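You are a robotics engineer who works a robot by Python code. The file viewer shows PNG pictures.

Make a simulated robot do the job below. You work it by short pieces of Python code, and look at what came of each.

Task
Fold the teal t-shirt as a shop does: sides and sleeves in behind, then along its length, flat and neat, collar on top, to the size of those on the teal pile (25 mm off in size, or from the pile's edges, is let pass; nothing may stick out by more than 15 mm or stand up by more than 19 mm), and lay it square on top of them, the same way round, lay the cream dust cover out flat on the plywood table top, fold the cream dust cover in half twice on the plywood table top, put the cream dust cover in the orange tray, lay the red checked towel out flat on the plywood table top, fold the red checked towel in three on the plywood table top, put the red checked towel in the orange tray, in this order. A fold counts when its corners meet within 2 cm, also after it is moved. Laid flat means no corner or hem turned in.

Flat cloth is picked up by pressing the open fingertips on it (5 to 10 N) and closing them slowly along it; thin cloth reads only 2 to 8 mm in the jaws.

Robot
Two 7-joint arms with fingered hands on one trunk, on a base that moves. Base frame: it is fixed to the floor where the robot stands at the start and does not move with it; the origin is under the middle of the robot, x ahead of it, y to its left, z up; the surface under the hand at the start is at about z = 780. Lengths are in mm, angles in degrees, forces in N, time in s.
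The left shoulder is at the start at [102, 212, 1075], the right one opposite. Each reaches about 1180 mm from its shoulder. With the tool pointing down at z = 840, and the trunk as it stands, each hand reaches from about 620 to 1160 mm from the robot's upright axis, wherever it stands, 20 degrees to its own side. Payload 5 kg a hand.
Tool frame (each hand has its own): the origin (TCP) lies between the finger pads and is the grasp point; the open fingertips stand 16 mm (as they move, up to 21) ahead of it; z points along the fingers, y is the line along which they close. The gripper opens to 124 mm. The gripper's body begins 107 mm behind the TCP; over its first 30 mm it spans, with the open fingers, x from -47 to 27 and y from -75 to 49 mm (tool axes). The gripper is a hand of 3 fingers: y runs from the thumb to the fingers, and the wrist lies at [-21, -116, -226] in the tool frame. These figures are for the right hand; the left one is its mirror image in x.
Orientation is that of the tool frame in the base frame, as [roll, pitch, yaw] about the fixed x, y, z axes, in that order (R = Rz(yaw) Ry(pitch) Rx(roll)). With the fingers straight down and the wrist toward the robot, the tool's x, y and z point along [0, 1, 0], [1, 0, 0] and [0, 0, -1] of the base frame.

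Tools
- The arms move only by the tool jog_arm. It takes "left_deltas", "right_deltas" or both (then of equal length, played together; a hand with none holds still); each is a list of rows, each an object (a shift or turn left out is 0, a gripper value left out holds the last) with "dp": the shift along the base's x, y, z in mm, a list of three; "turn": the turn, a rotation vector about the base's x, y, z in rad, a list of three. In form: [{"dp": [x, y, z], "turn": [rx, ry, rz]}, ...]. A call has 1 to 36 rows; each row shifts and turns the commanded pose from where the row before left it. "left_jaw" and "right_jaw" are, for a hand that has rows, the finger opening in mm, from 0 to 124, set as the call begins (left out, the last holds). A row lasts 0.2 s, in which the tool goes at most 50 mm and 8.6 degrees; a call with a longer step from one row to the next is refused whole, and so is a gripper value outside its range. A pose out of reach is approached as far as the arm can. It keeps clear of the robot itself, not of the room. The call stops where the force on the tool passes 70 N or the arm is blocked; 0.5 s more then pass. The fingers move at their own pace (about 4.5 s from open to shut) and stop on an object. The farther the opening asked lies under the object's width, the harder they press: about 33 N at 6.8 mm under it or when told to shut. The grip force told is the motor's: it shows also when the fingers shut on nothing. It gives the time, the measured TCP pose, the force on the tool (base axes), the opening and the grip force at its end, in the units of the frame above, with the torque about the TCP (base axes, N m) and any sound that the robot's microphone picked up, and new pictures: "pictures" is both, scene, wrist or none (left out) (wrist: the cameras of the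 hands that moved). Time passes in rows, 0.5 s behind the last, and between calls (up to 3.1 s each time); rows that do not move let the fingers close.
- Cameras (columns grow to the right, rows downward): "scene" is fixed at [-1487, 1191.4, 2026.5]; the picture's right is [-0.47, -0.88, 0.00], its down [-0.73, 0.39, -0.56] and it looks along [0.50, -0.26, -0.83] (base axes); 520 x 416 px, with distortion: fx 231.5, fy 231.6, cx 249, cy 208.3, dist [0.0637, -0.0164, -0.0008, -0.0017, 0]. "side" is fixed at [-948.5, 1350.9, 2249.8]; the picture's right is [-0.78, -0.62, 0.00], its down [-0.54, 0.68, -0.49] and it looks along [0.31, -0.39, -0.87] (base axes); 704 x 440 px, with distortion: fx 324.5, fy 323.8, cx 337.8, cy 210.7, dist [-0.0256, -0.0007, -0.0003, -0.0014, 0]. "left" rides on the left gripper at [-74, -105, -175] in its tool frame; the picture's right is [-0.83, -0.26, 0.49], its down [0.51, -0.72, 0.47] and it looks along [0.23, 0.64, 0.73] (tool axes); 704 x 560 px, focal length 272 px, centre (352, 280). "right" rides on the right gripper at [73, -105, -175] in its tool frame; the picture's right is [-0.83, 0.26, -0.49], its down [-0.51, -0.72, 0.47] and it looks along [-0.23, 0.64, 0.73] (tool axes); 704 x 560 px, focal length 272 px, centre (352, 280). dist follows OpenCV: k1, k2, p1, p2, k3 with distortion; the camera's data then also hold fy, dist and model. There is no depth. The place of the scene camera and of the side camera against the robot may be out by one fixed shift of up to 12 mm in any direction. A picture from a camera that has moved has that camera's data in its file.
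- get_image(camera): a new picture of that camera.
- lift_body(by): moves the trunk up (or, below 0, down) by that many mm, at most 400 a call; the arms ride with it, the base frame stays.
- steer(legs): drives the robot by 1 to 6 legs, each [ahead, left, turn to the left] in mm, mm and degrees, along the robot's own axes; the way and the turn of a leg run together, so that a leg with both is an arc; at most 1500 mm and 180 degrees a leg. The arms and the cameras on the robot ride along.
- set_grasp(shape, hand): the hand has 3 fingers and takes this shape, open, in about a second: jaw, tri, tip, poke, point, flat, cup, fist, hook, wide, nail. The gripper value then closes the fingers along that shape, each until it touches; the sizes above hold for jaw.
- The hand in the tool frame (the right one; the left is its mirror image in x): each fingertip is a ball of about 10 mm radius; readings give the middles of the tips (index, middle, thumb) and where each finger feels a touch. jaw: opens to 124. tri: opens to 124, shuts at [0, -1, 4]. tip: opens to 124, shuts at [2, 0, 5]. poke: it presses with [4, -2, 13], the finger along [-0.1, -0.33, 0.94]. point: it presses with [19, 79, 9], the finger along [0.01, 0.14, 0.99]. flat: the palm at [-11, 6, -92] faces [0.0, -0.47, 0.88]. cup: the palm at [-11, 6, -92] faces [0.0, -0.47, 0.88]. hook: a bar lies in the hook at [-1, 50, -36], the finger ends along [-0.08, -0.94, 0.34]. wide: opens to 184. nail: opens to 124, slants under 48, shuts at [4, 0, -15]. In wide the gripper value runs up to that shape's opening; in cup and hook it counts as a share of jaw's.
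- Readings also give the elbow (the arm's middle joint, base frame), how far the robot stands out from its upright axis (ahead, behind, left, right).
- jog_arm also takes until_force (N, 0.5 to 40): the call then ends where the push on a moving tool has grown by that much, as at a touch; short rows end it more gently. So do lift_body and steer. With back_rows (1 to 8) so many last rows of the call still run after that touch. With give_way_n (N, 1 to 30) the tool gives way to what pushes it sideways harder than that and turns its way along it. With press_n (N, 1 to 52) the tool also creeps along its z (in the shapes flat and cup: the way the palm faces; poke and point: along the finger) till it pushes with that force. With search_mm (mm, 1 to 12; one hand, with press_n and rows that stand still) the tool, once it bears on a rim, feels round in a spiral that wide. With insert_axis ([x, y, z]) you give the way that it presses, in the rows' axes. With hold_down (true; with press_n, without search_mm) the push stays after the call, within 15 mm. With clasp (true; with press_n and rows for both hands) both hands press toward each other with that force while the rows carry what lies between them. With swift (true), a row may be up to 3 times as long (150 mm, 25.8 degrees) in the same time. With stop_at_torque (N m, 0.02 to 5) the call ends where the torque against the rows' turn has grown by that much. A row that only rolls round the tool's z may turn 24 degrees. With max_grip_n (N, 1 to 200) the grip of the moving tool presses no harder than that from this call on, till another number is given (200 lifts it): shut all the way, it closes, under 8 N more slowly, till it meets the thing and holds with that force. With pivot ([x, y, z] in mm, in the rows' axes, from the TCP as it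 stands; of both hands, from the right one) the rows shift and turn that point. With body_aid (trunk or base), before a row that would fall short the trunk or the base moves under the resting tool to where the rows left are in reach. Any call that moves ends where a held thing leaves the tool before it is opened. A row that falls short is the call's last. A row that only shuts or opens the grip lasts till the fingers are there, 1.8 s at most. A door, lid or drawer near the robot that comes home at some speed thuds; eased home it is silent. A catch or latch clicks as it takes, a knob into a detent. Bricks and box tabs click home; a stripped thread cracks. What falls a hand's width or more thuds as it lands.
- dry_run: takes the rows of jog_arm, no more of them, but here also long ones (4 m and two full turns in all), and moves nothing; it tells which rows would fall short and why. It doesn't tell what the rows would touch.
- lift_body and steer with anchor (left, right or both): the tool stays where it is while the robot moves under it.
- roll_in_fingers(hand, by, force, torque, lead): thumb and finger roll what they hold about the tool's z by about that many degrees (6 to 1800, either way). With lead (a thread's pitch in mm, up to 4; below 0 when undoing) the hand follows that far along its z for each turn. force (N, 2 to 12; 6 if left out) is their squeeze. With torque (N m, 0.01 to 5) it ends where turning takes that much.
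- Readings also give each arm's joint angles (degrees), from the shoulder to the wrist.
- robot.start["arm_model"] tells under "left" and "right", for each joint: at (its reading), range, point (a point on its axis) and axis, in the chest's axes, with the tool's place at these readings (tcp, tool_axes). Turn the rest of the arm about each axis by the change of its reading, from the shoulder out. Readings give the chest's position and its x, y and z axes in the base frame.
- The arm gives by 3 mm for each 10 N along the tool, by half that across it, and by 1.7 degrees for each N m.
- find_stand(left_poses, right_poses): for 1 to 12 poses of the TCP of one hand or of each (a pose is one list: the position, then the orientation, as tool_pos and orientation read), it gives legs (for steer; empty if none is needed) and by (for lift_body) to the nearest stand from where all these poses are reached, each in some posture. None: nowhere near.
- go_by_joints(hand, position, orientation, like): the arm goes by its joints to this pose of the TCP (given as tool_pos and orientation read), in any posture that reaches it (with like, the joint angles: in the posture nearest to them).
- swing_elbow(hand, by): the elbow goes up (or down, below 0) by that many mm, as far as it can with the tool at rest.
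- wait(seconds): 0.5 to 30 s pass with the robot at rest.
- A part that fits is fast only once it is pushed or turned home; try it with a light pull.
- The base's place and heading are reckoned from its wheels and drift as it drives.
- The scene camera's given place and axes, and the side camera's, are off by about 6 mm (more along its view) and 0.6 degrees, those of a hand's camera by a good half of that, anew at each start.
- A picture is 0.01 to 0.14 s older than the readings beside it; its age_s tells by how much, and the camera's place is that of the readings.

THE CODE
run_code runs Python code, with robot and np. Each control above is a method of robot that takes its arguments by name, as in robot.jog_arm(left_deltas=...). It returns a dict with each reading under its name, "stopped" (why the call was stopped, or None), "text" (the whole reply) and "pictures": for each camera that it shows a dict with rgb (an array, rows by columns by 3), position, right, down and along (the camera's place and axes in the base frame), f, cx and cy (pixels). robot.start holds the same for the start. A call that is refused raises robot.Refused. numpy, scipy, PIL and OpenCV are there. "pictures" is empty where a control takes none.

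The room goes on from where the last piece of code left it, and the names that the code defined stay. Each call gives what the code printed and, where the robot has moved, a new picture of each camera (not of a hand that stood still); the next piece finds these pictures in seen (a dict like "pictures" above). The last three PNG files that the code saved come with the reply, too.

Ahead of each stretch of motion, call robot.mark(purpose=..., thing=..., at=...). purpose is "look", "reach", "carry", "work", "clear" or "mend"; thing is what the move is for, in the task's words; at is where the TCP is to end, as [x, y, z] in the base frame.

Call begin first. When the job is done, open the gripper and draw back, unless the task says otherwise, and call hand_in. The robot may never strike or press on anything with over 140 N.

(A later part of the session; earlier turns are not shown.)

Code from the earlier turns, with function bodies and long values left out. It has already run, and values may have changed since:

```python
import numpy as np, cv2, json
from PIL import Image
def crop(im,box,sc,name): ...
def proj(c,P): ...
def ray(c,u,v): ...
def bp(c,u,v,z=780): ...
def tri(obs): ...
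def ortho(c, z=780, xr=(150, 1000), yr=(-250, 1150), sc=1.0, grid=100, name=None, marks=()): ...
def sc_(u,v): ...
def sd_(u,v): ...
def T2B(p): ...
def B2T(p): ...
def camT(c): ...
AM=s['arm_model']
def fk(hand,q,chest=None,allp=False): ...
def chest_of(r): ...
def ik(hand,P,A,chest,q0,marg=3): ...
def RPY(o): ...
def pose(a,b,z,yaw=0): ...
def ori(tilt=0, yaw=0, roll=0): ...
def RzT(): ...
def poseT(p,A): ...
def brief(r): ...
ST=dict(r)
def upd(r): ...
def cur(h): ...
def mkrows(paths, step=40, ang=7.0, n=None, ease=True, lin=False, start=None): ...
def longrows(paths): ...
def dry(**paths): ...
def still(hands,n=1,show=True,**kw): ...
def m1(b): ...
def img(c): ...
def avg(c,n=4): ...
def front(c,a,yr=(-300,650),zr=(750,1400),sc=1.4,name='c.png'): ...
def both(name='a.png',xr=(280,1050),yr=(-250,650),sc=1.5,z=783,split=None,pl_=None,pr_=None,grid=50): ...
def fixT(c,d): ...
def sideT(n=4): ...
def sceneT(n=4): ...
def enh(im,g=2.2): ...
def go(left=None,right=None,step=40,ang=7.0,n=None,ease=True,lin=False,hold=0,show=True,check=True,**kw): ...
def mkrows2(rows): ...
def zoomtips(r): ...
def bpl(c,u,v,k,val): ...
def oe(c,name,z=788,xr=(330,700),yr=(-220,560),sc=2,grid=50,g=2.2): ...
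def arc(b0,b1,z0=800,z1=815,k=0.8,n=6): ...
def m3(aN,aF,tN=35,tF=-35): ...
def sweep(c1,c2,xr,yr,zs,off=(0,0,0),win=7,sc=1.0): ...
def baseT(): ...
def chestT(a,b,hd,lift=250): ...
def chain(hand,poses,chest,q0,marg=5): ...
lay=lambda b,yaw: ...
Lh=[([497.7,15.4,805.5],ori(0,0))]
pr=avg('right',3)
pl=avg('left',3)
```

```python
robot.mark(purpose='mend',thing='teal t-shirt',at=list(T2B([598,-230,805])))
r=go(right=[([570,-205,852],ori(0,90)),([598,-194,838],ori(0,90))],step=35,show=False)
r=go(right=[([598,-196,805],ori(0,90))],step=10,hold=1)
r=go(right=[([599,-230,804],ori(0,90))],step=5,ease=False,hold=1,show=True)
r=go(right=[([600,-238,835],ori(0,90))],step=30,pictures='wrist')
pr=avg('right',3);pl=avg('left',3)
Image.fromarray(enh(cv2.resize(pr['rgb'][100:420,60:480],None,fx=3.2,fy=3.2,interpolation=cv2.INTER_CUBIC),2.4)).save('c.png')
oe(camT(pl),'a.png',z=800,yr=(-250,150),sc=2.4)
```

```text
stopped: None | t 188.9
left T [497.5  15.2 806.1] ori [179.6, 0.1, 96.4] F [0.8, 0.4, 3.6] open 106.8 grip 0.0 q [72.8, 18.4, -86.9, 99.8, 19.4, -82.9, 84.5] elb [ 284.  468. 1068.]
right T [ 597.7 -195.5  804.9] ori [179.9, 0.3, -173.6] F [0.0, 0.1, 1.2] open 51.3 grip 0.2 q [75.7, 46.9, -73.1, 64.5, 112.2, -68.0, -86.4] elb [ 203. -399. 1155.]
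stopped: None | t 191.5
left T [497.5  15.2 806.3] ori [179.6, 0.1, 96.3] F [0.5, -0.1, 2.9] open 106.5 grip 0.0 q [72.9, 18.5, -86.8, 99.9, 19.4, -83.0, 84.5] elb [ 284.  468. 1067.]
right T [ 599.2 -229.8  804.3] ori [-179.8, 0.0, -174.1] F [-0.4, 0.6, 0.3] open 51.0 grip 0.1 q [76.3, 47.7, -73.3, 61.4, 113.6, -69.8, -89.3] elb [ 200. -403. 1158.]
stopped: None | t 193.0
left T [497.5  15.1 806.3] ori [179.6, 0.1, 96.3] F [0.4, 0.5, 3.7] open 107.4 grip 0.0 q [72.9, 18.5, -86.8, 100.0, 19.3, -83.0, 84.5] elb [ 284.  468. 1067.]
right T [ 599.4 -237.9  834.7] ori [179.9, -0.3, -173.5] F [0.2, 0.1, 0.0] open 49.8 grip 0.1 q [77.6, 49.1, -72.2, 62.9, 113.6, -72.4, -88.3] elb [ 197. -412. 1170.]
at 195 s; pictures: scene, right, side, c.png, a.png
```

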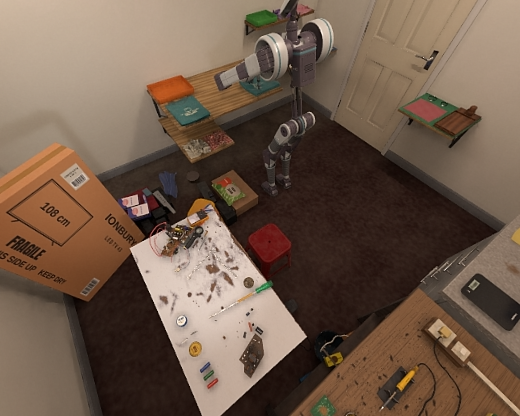

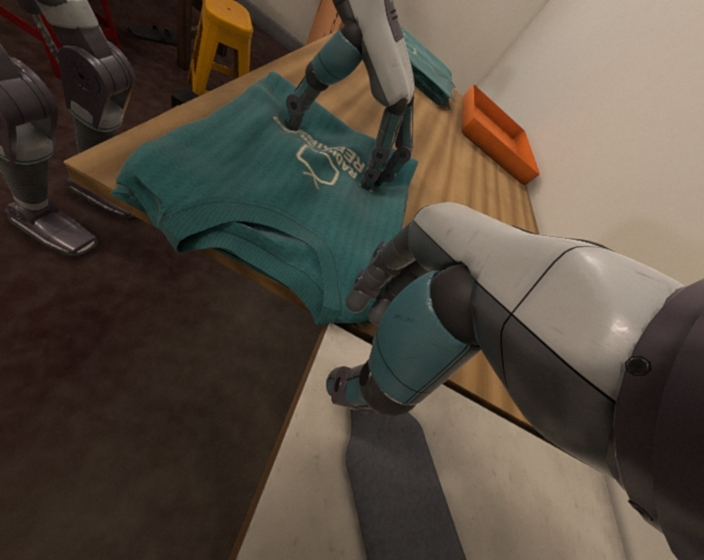

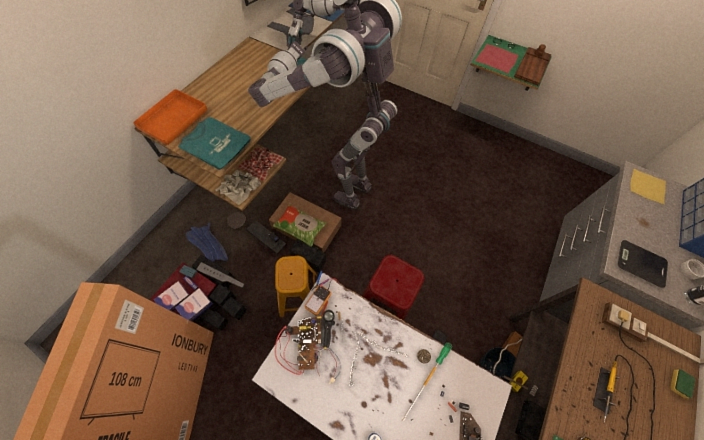

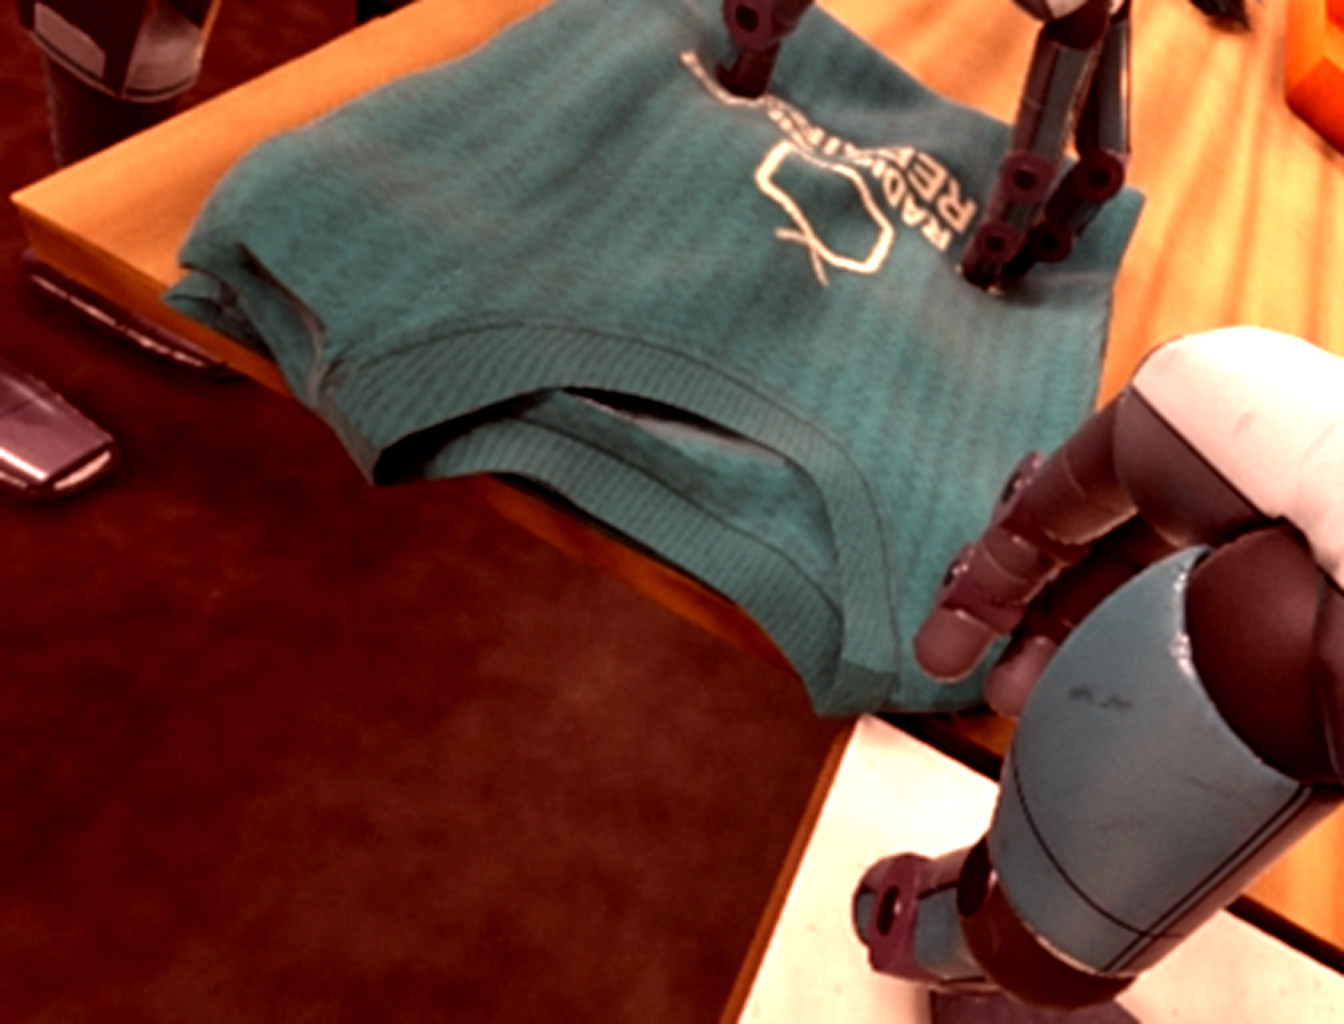

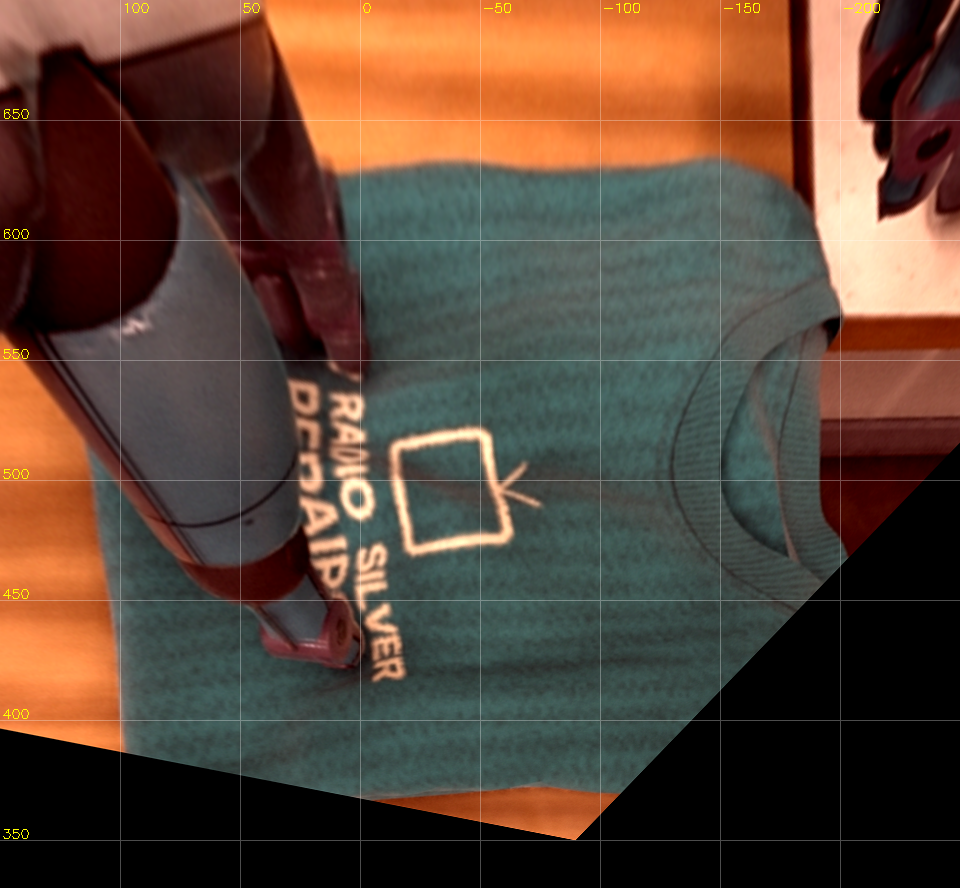

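```python
robot.mark(purpose='work',thing='teal t-shirt',at=list(T2B([453,-20,809])))
r=go(left=[([497.5,15,810],ori(0,0)),([460,11,810],ori(0,0)),([454,-2,810],ori(0,0)),([454,-20,810],ori(0,0))],
     right=[([590,-243,840],ori(2,90)),([450,-275,845],ori(15,90)),([400,-280,842],ori(20,90)),([350,-280,835],ori(28,90))],step=18,hold=2,pictures='wrist')
pr=avg('right',3);pl=avg('left',3)
Image.fromarray(enh(cv2.resize(pr['rgb'][150:520,220:640],None,fx=3,fy=3,interpolation=cv2.INTER_CUBIC),2.4)).save('c.png')
oe(camT(pl),'a.png',z=795,xr=(280,680),yr=(-280,150),sc=2.4)
```

```text
stopped: None | t 200.4
left T [454.  -19.5 809.1] ori [180.0, -0.2, 96.4] F [-0.1, 1.4, 1.3] open 108.6 grip 0.1 q [71.7, 15.1, -88.0, 102.2, 18.0, -88.1, 87.3] elb [ 283.  440. 1056.]
right T [ 350.4 -279.9  834.8] ori [152.0, 0.0, -173.8] F [0.8, 1.6, 0.5] open 50.1 grip 0.0 q [51.0, 75.2, -65.0, 86.3, 150.7, -68.4, -114.6] elb [  -6. -526. 1210.]
at 203 s; pictures: scene, right, left, side, c.png, a.png
```

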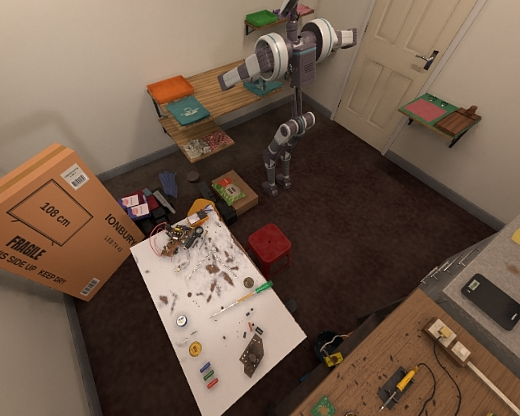

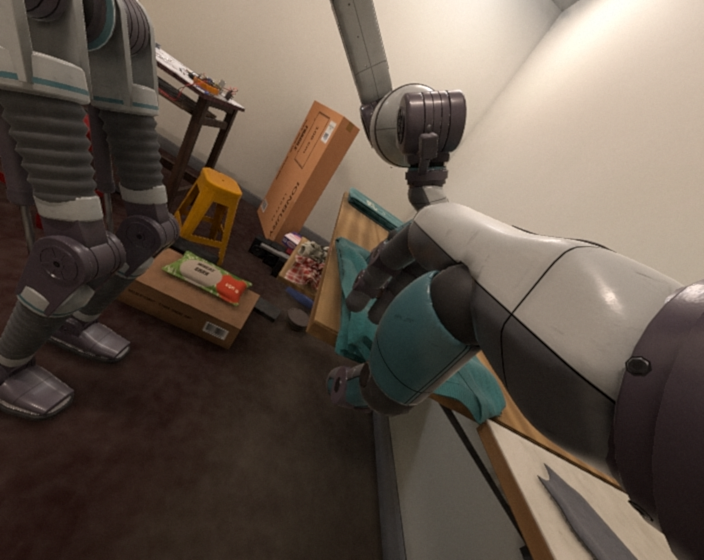

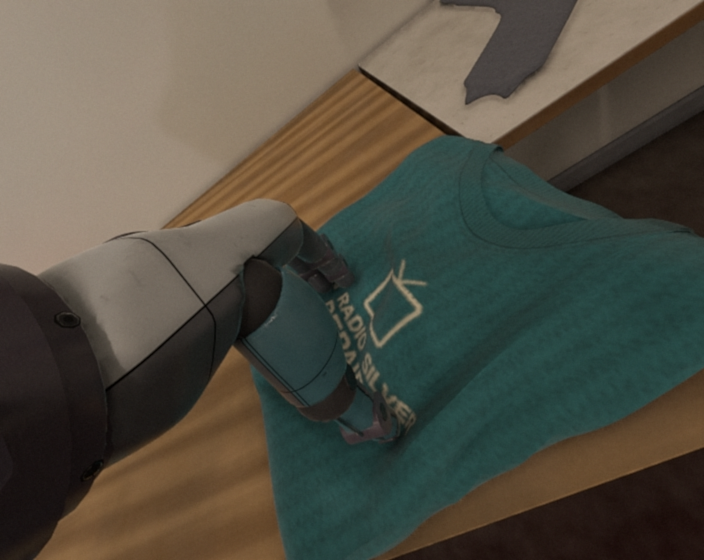

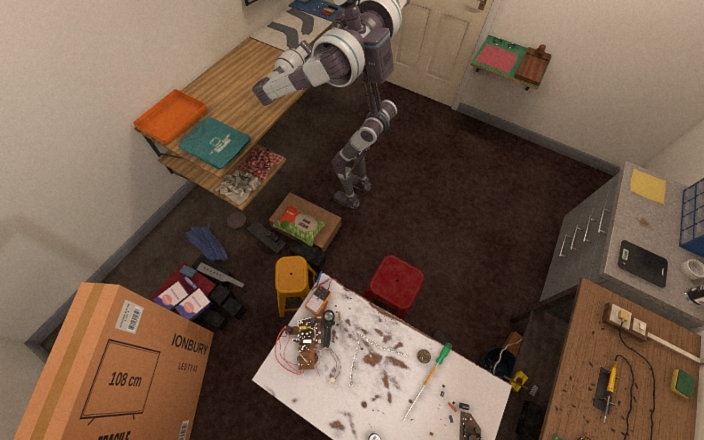

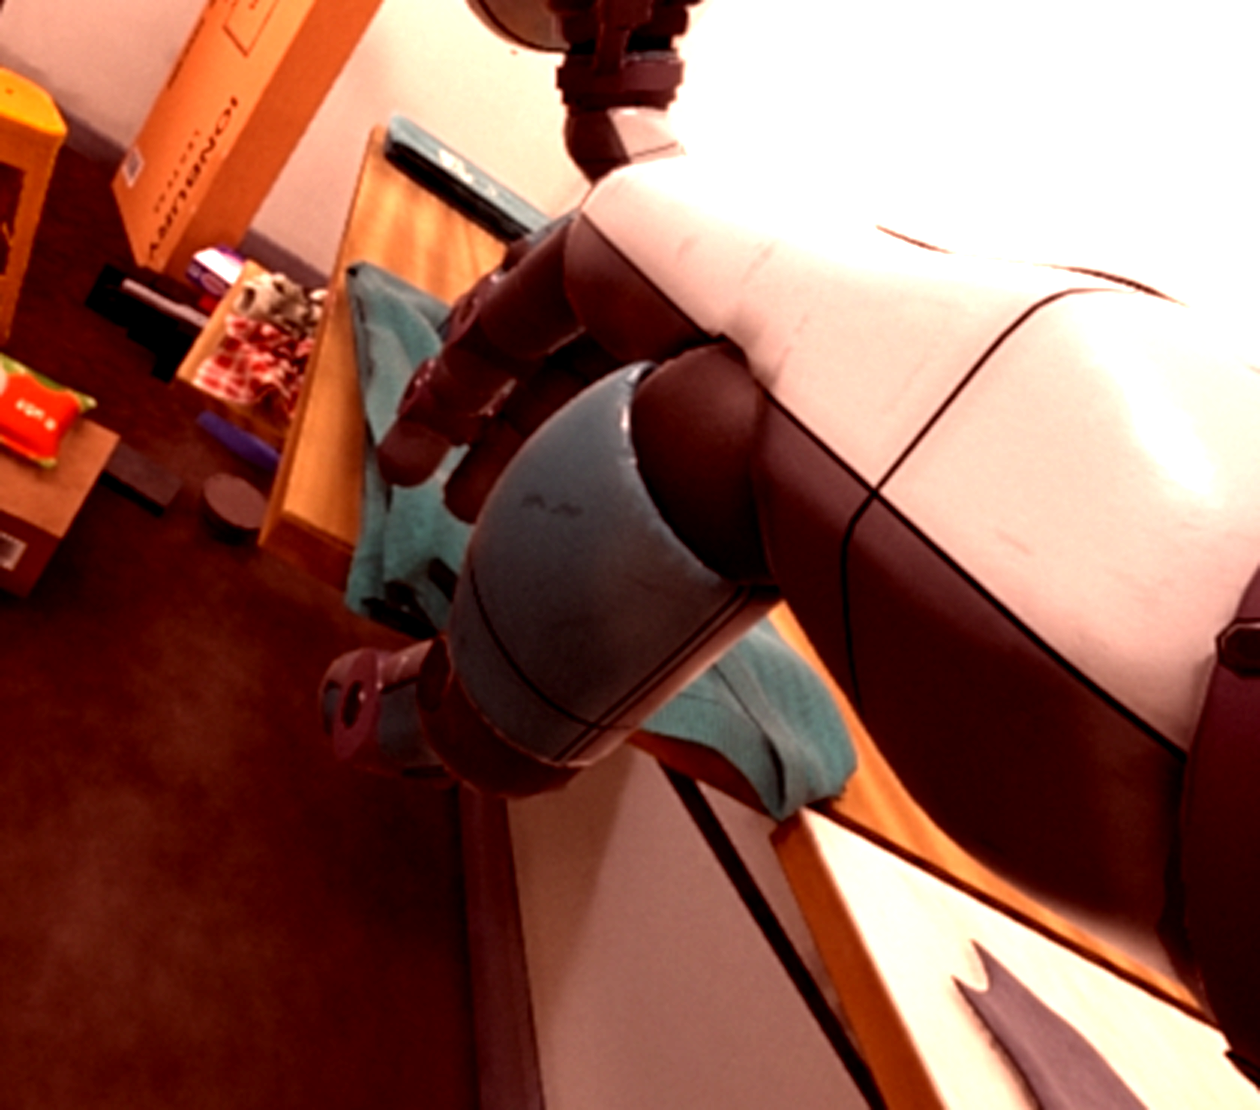

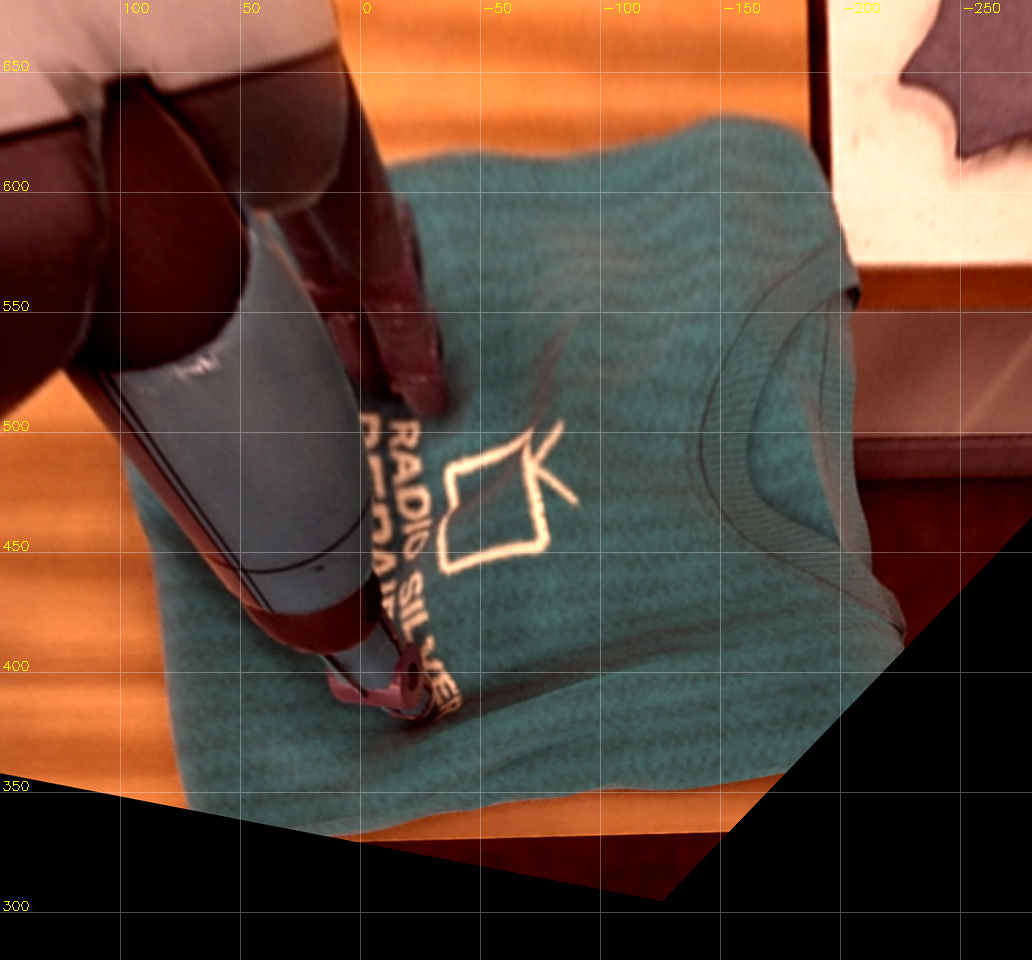

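```python
pl=avg('left',3); pr=avg('right',3)
Image.fromarray(np.hstack([enh(pl['rgb'],1.6),enh(pr['rgb'],1.6)])).save('a.png')
s=sideT(6); oe(s,'b.png',z=795,xr=(250,1050),yr=(-400,1000),sc=0.9,grid=100,g=1.3)
crop(s['rgb'],(250,40,600,300),3,'c.png')
print(ST['text'])
```

```text
clock: 200.4
left_tool_pos: [453.4, 30.4, 809.1]
left_orientation: [180.0, -0.2, 96.4]
left_ft_force: [-0.1, 1.4, 1.3]
left_mean force: [-0.14, 1.32, 1.38]
left_wrist_torque: [-0.04, -0.01, -0.03]
left_opening: 108.6
left_grasp_force: 0.1
left_shape: jaw
left_fingertips: [[-8.3, 57.6, 7.0], [14.9, 70.4, 4.6], [-0.4, -65.2, 2.3]]
left_joint angles: [71.7, 15.1, -88.0, 102.2, 18.0, -88.1, 87.3]
left_elbow: [232.9, 468.0, 1055.9]
right_tool_pos: [379.0, -239.8, 834.8]
right_orientation: [152.0, 0.0, -173.8]
right_ft_force: [0.8, 1.6, 0.5]
right_mean force: [0.84, 1.62, 0.63]
right_wrist_torque: [-0.25, 0.06, 0.19]
right_opening: 50.1
right_grasp_force: 0.0
right_shape: jaw
right_fingertips: [[8.2, 33.8, 5.5], [-15.1, 34.9, 4.5], [-0.1, -36.2, 2.6]]
right_joint angles: [51.0, 75.2, -65.0, 86.3, 150.7, -68.4, -114.6]
right_elbow: [52.0, -523.9, 1210.0]
left joints allow a turn about the tool's z of: [240.0, -90.0]
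right joints allow a turn about the tool's z of: [70.0, -90.0]
trunk travel left (down, up): [-514.0, 50.0]
robot x, y, heading: [-151.4, 119.9, 6.0]
stands out: [690.0, 260.0, 370.0, 760.0]
chest position: [-135.3, 125.6, 1335.2]
chest axes: [[0.9495, 0.1023, -0.2967], [-0.1071, 0.9942, -0.0001], [0.295, 0.0319, 0.955]]
at 209 s; pictures: a.png, b.png, c.png
```

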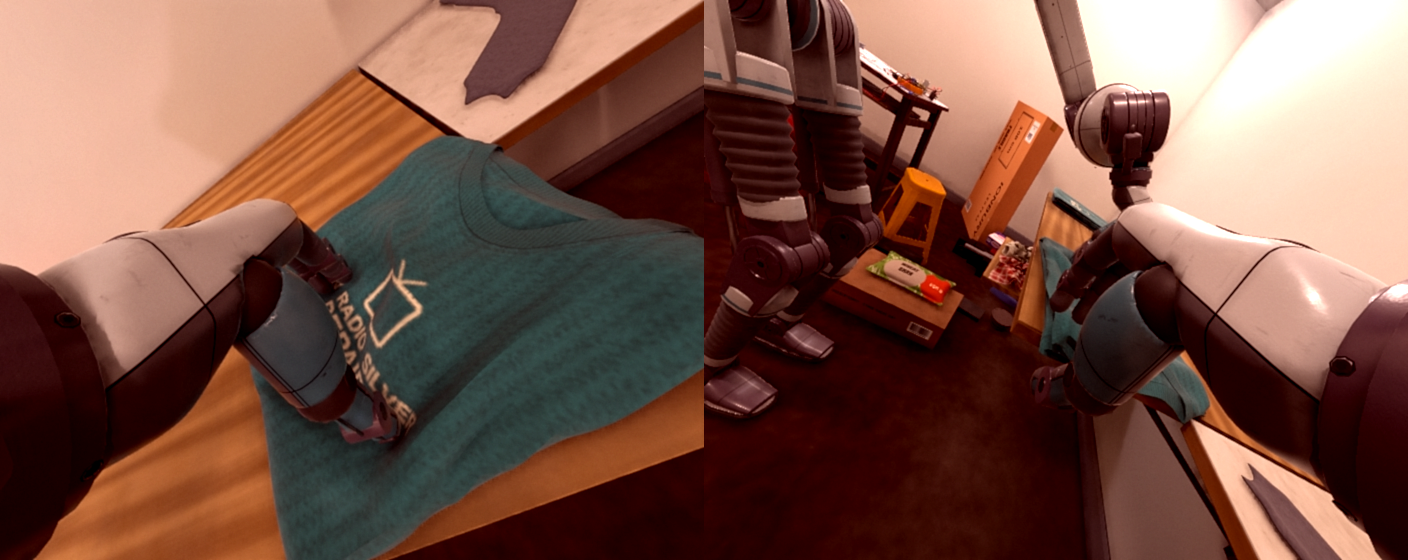

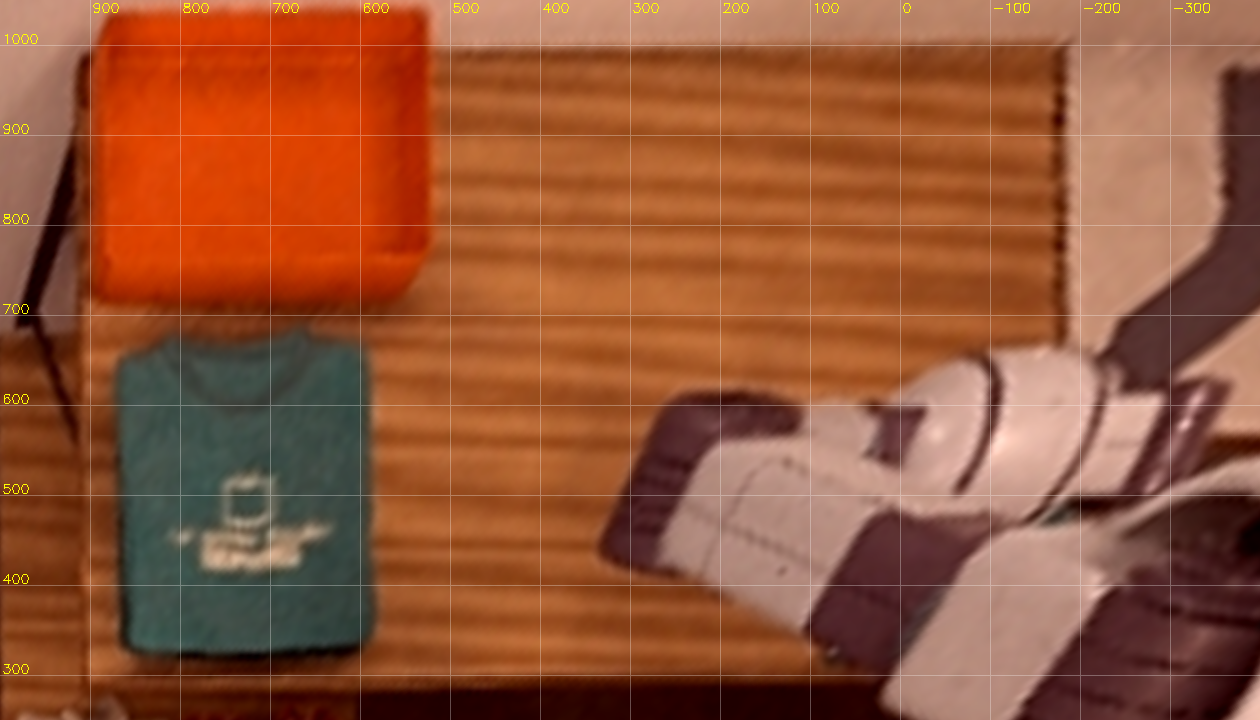

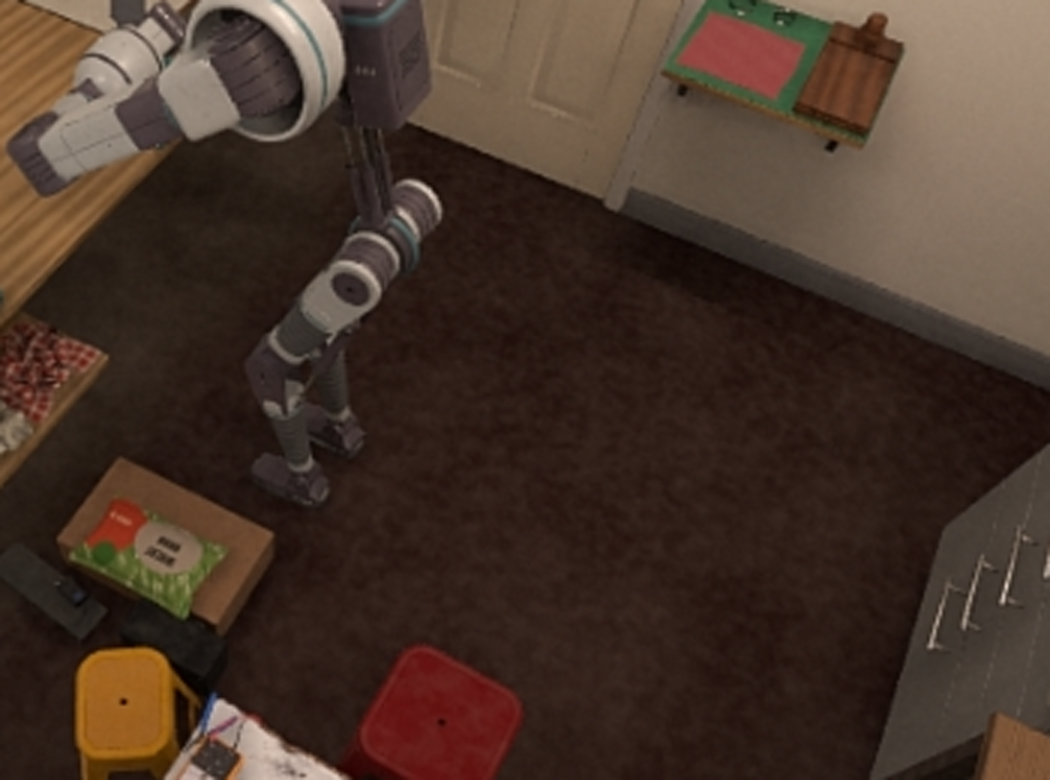

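```python
oe(camT(pl),'a.png',z=800,xr=(290,700),yr=(-300,150),sc=2.2,grid=50,g=2.0)
crop(enh(pr['rgb'],2.0),(300,200,560,480),4,'b.png')
crop(enh(pl['rgb'],2.2),(380,100,704,330),4,'c.png')
print(camT(pl)['position'],camT(pr)['position'])
```

```text
[348.98551932 -94.06374066 983.7       ] [ 275.66899448 -454.69627828  939.9       ]
at 209 s; pictures: a.png, b.png, c.png
```

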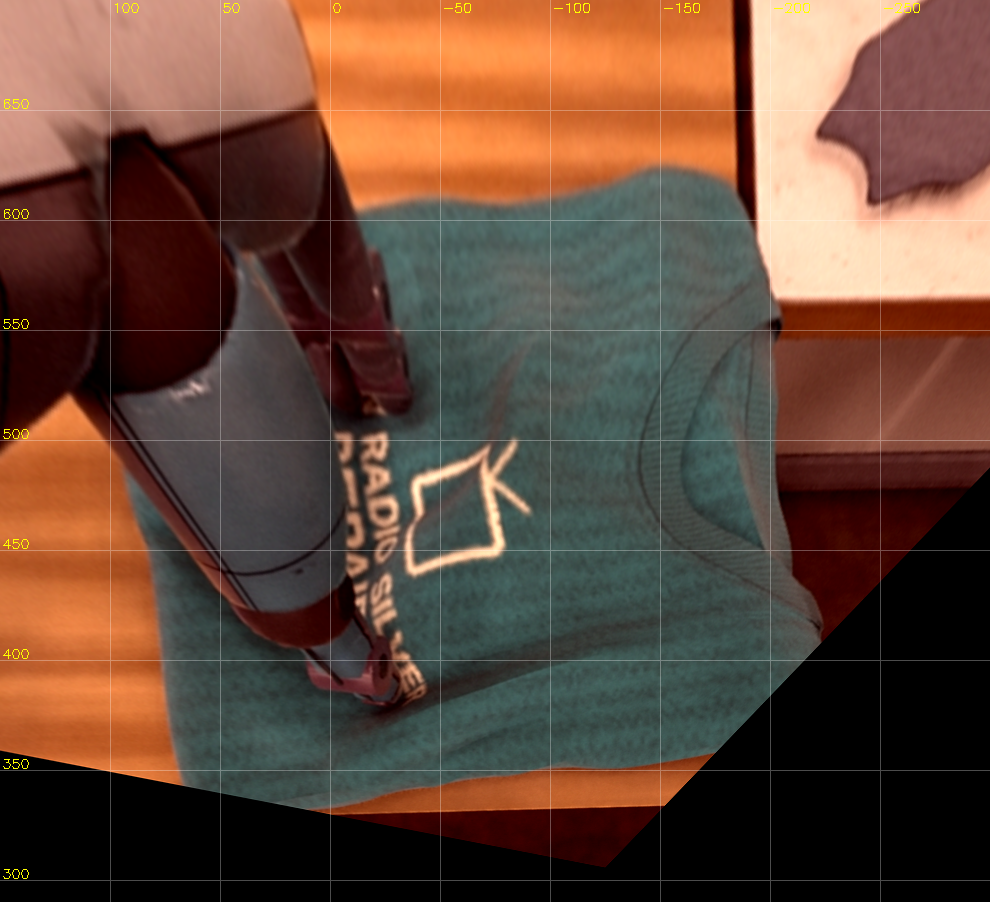

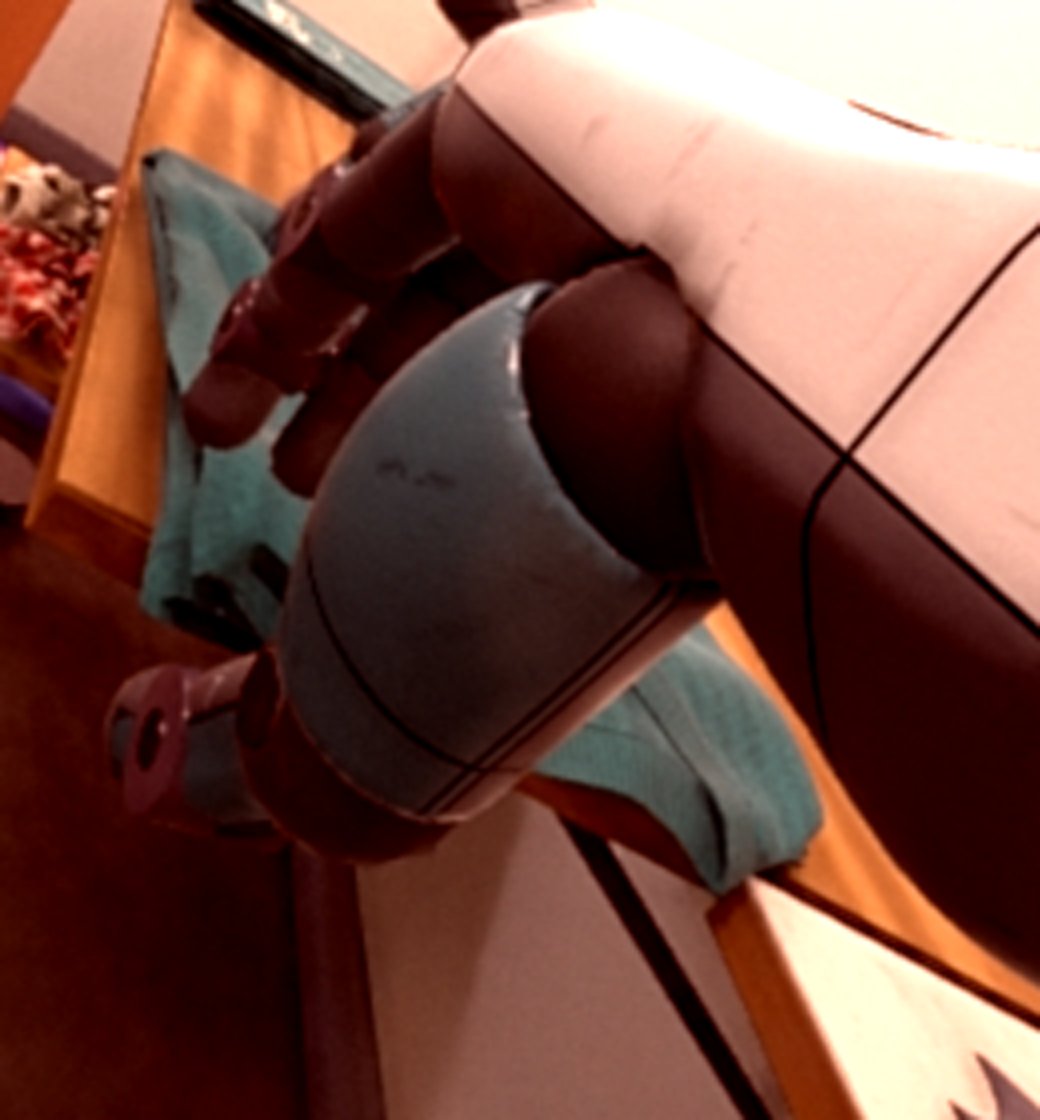

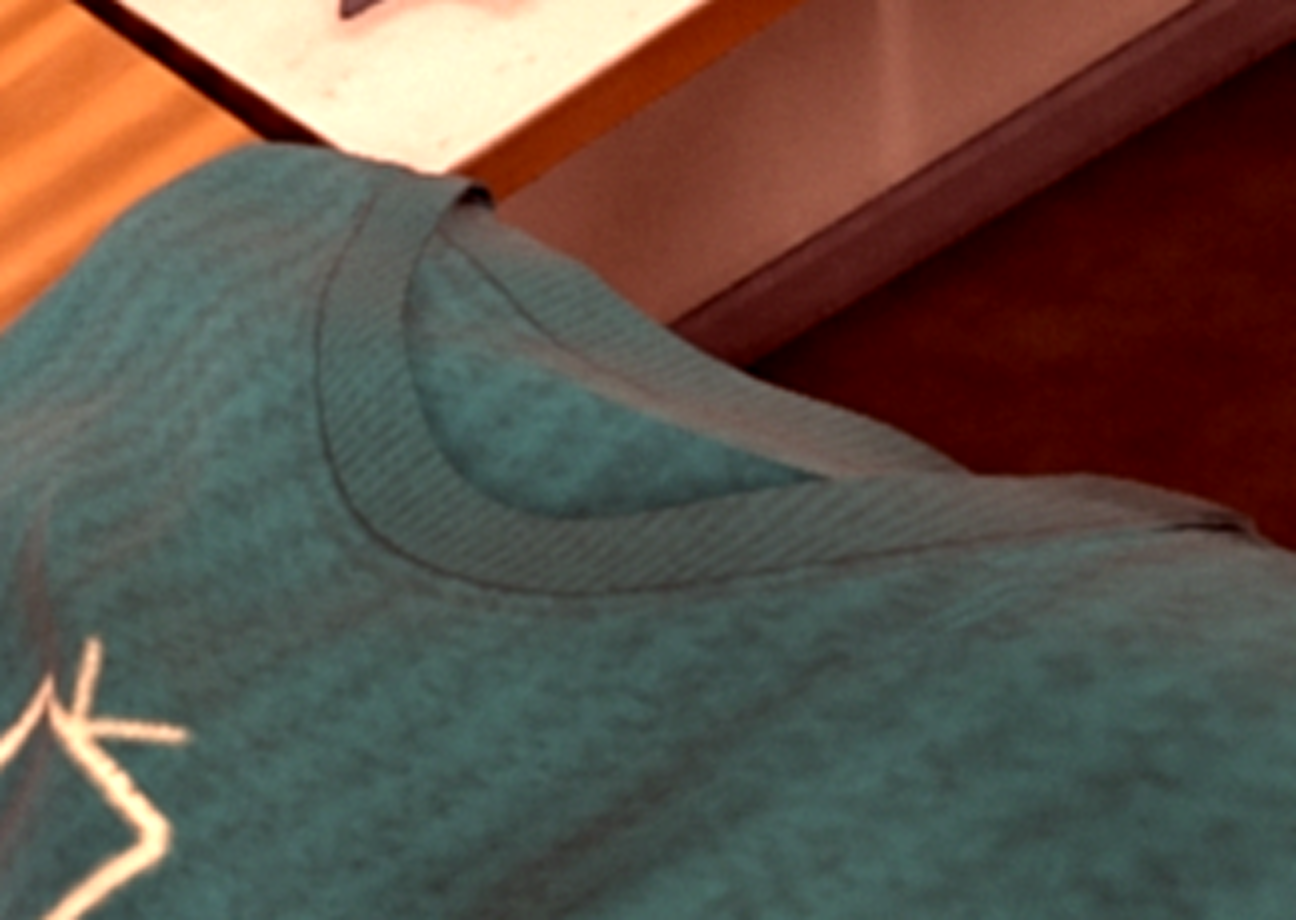

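```python
f=lambda x,y:(300+x/4,200+y/4)
print('table corner',bpl(pr,*f(55,485),2,780),'bottom',bpl(pr,*f(28,528),2,755))
print('near edge at table end',bpl(pr,*f(152,528),2,780))
print('end edge far',bpl(pr,*f(530,778),2,780),bpl(pr,*f(690,845),2,780),'shelf corner',bpl(pr,*f(752,878),2,780))
for a in(350,360,370): print(a,'hem corner',bpl(pr,*f(145,605),0,a))
for a in(380,400): print(a,'low edge',bpl(pr,*f(250,648),0,a), bpl(pr,*f(200,580),0,a))
P,e=tri([(camT(pr),*f(722,890)),(camT(pl),380+485/4,100+195/4)]);print('far collar tip',P,e)
P,e=tri([(camT(pr),*f(752,878)),(camT(pl),380+440/4,100+178/4)]);print('shelf corner',P,e)
print('far shoulder',bpl(pr,*f(805,858),2,785))
print(AM['left']['range'],AM['right']['range'])
qL=np.array(ST['left_joint angles']);qR=np.array(ST['right_joint angles'])
def marg(h,qs):
    rg=np.array(AM[h]['range']); qs=np.array(qs); return np.min(np.minimum(qs-rg[:,0],rg[:,1]-qs),0)
for (a,b,hd) in [(-137,136,-20),(-137,136,-35),(-100,80,-20),(-100,80,-35),(-80,30,-15),(-60,100,-35),(-60,0,-10),(-100,0,-20)]:
    ch=chestT(a,b,hd)
    L=[((520,-100,860),ori(0,-30)),((560,-160,810),ori(0,-60)),((535,-230,830),ori(-25,-85)),((535,-230,785),ori(-45,-90)),((535,-150,900),ori(-35,-90)),((535,0,1130),ori(-20,-90))]
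    R=[((370,-260,800),ori(40,90)),((380,-215,785),ori(50,90)),((335,-230,785),ori(50,90)),((335,-150,900),ori(40,90)),((335,0,1130),ori(30,90))]
    e1,q1=chain('left',L,ch,qL); e2,q2=chain('right',R,ch,qR)
    print((a,b,hd),round(e1),round(e2),marg('left',q1),marg('right',q2))
```

```text
table corner [ 333. -204.  780.] bottom [ 337. -192.  755.]
near edge at table end [ 365. -199.  780.]
end edge far [ 498. -219.  780.] [ 568. -210.  780.] shelf corner [ 596. -210.  780.]
350 hem corner [ 350. -269.  806.]
360 hem corner [ 360. -244.  788.]
370 hem corner [ 370. -218.  770.]
380 low edge [ 380. -260.  803.] [ 380. -213.  782.]
400 low edge [ 400. -223.  776.] [ 400. -167.  751.]
far collar tip [ 578.08393943 -219.61548693  776.09950706] [array([-1.6,  0. ]), array([-0.4, -1.9])]
shelf corner [ 587.95765655 -214.48035796  781.27055345] [array([-2.3,  0.1]), array([-0.6, -2.8])]
far shoulder [ 629. -191.  785.]
[[-66.0, 170.0], [-23.0, 147.0], [-147.0, 147.0], [2.0, 144.0], [-164.0, 164.0], [-115.0, 115.0], [-172.0, 172.0]] [[-66.0, 170.0], [-23.0, 147.0], [-147.0, 147.0], [2.0, 144.0], [-164.0, 164.0], [-115.0, 115.0], [-172.0, 172.0]]
(-137, 136, -20) 0 0 [ 72.  11.  56.  27.  76.  28. 104.] [84. 60. 75. 28. 13. 25. 55.]
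(-137, 136, -35) 0 0 [72. 36. 57. 31. 73. 31. 97.] [80. 39. 70. 37. 18. 17. 56.]
(-100, 80, -20) 0 0 [ 68.  25.  51.  30.  72.  31. 101.] [82. 64. 71. 21. 13. 34. 56.]
(-100, 80, -35) 0 0 [68. 45. 52. 23. 70. 34. 93.] [79. 46. 68. 29. 19. 27. 60.]
(-80, 30, -15) 0 0 [ 66.  26.  47.  27.  70.  33. 103.] [82. 70. 70. 14. 11. 43. 54.]
(-60, 100, -35) 0 0 [69. 43. 52. 20. 72. 33. 89.] [81. 51. 69. 24. 19. 27. 59.]
(-60, 0, -10) 0 0 [ 65.  24.  45.  25.  69.  34. 104.] [85. 75. 72.  9.  8. 49. 50.]
(-100, 0, -20) 0 0 [ 65.  36.  47.  25.  68.  34. 102.] [77. 61. 64. 20. 15. 43. 58.]
at 209 s; pictures: none, as the robot has not moved
```

```python
robot.mark(purpose='reach',thing='teal t-shirt',at=[float(x) for x in T2B([560,-135,850])])
go(left=[((454,-19.5,835),ori(0,0)),((490,-60,860),ori(0,-15))],show=False)
r=upd(robot.steer(legs=[[0,0,-30]],anchor='both')); brief(r); print(baseT())
r=go(left=[((530,-105,858),ori(-1,-40)),((560,-135,845),ori(-1,-65))],right=[((370,-285,812),ori(45,90)),((385,-262,790),ori(60,90))],left_jaw=50,right_jaw=62,pictures='wrist')
pl=r['pictures']['left'];pr=r['pictures']['right']
Image.fromarray(np.hstack([enh(pl['rgb'],1.6),enh(pr['rgb'],1.6)])).save('a.png')
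zoomtips(r)
```

```text
stopped: None | t 216.5
left T [484.9 -76.3 859.7] ori [-179.8, 0.3, 79.9] F [0.2, 0.0, 0.1] open 120.6 grip 0.0 q [72.4, 46.2, -79.7, 115.6, 25.1, -82.9, 86.9] elb [ 423.  416. 1130.]
right T [ 340.3 -291.6  835.3] ori [152.0, 0.3, -175.2] F [1.4, 0.7, 0.9] open 50.1 grip 0.2 q [71.4, 36.6, -71.5, 68.4, 130.7, -83.9, -103.0] elb [ -68. -457. 1101.]
(np.float64(-140.51112546024518), np.float64(138.85745792680794), -31.8)
Traceback (most recent call last):
  File "code59", line 4, in <module>
    r=go(left=[((530,-105,858),ori(-1,-40)),((560,-135,845),ori(-1,-65))],right=[((370,-285,812),ori(45,90)),((385,-262,790),ori(60,90))],left_jaw=50,right_jaw=62,pictures='wrist')
  File "code18", line 10, in go
    raise RuntimeError('DRY: '+t)
RuntimeError: DRY: right hand would fall short: row 8 (row 8: joint 6 at its end (1 is at the shoulder); short by 7.0 mm and 3.0 degrees; the last pose is in reach with the trunk moved by -100.0 mm; with body_aid the robot looks for a place from which the rows are in reach)
left fingertips at the last pose, as now bent (base frame): [[599.0, -134.0, 840.0], [620.0, -125.0, 841.0], [534.0, -12.0, 844.0]]
right fingertips at the last pose, as now bent (base frame): [[401.0, -198.0, 816.0], [425.0, -195.0, 817.0], [413.0, -234.0, 757.0]]
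at 217 s; pictures: scene, right, left, side
```

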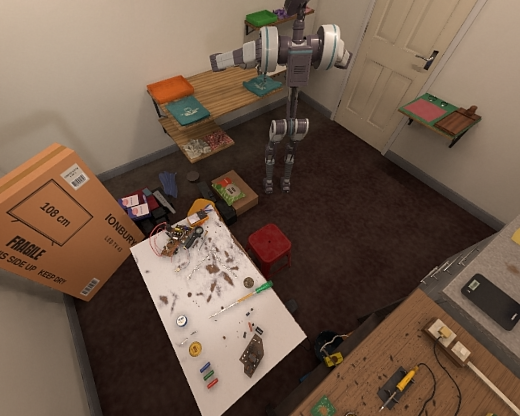

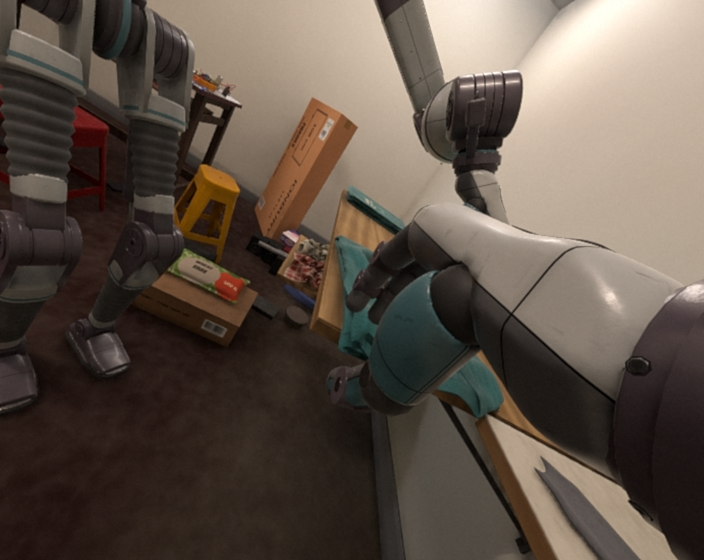

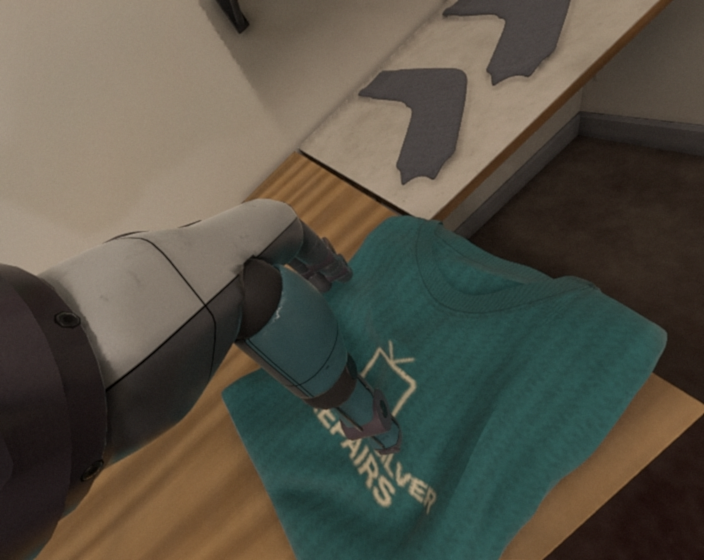

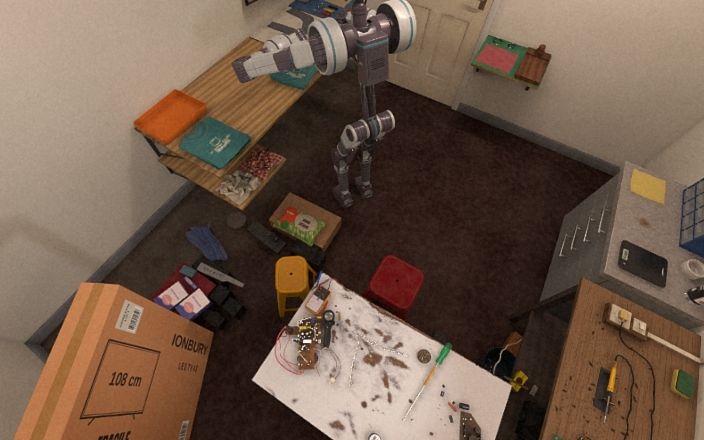

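```python
pl=avg('left',3); pr=avg('right',3)
oe(camT(pl),'a.png',z=790,xr=(290,700),yr=(-300,150),sc=2.2,grid=50,g=1.8)
crop(enh(pr['rgb'],2.0),(300,200,560,480),4,'b.png')
print('shelf corner',bpl(pl,431,219,2,780),'table far corner',bpl(pl,299,150,2,780),'near',bpl(pl,703,404,2,780))
for t in (45,50,54):
    dry(right=[((370,-285,812),ori(40,90)),((385,-262,790),ori(t,90)),((385,-197,787),ori(t,90)),((325,-235,793),ori(t,90))])
```

```text
shelf corner [ 583. -225.  780.] table far corner [1005. -209.  780.] near [ 331. -211.  780.]
every row is in reach
right fingertips at the last pose, as now bent (base frame): [[338.0, -172.0, 813.0], [361.0, -168.0, 814.0], [351.0, -221.0, 765.0]]
every row is in reach
right fingertips at the last pose, as now bent (base frame): [[338.0, -173.0, 815.0], [362.0, -170.0, 816.0], [351.0, -219.0, 763.0]]
every row is in reach
right fingertips at the last pose, as now bent (base frame): [[338.0, -175.0, 817.0], [362.0, -172.0, 818.0], [351.0, -217.0, 762.0]]
at 217 s; pictures: scene, side, a.png, b.png
```

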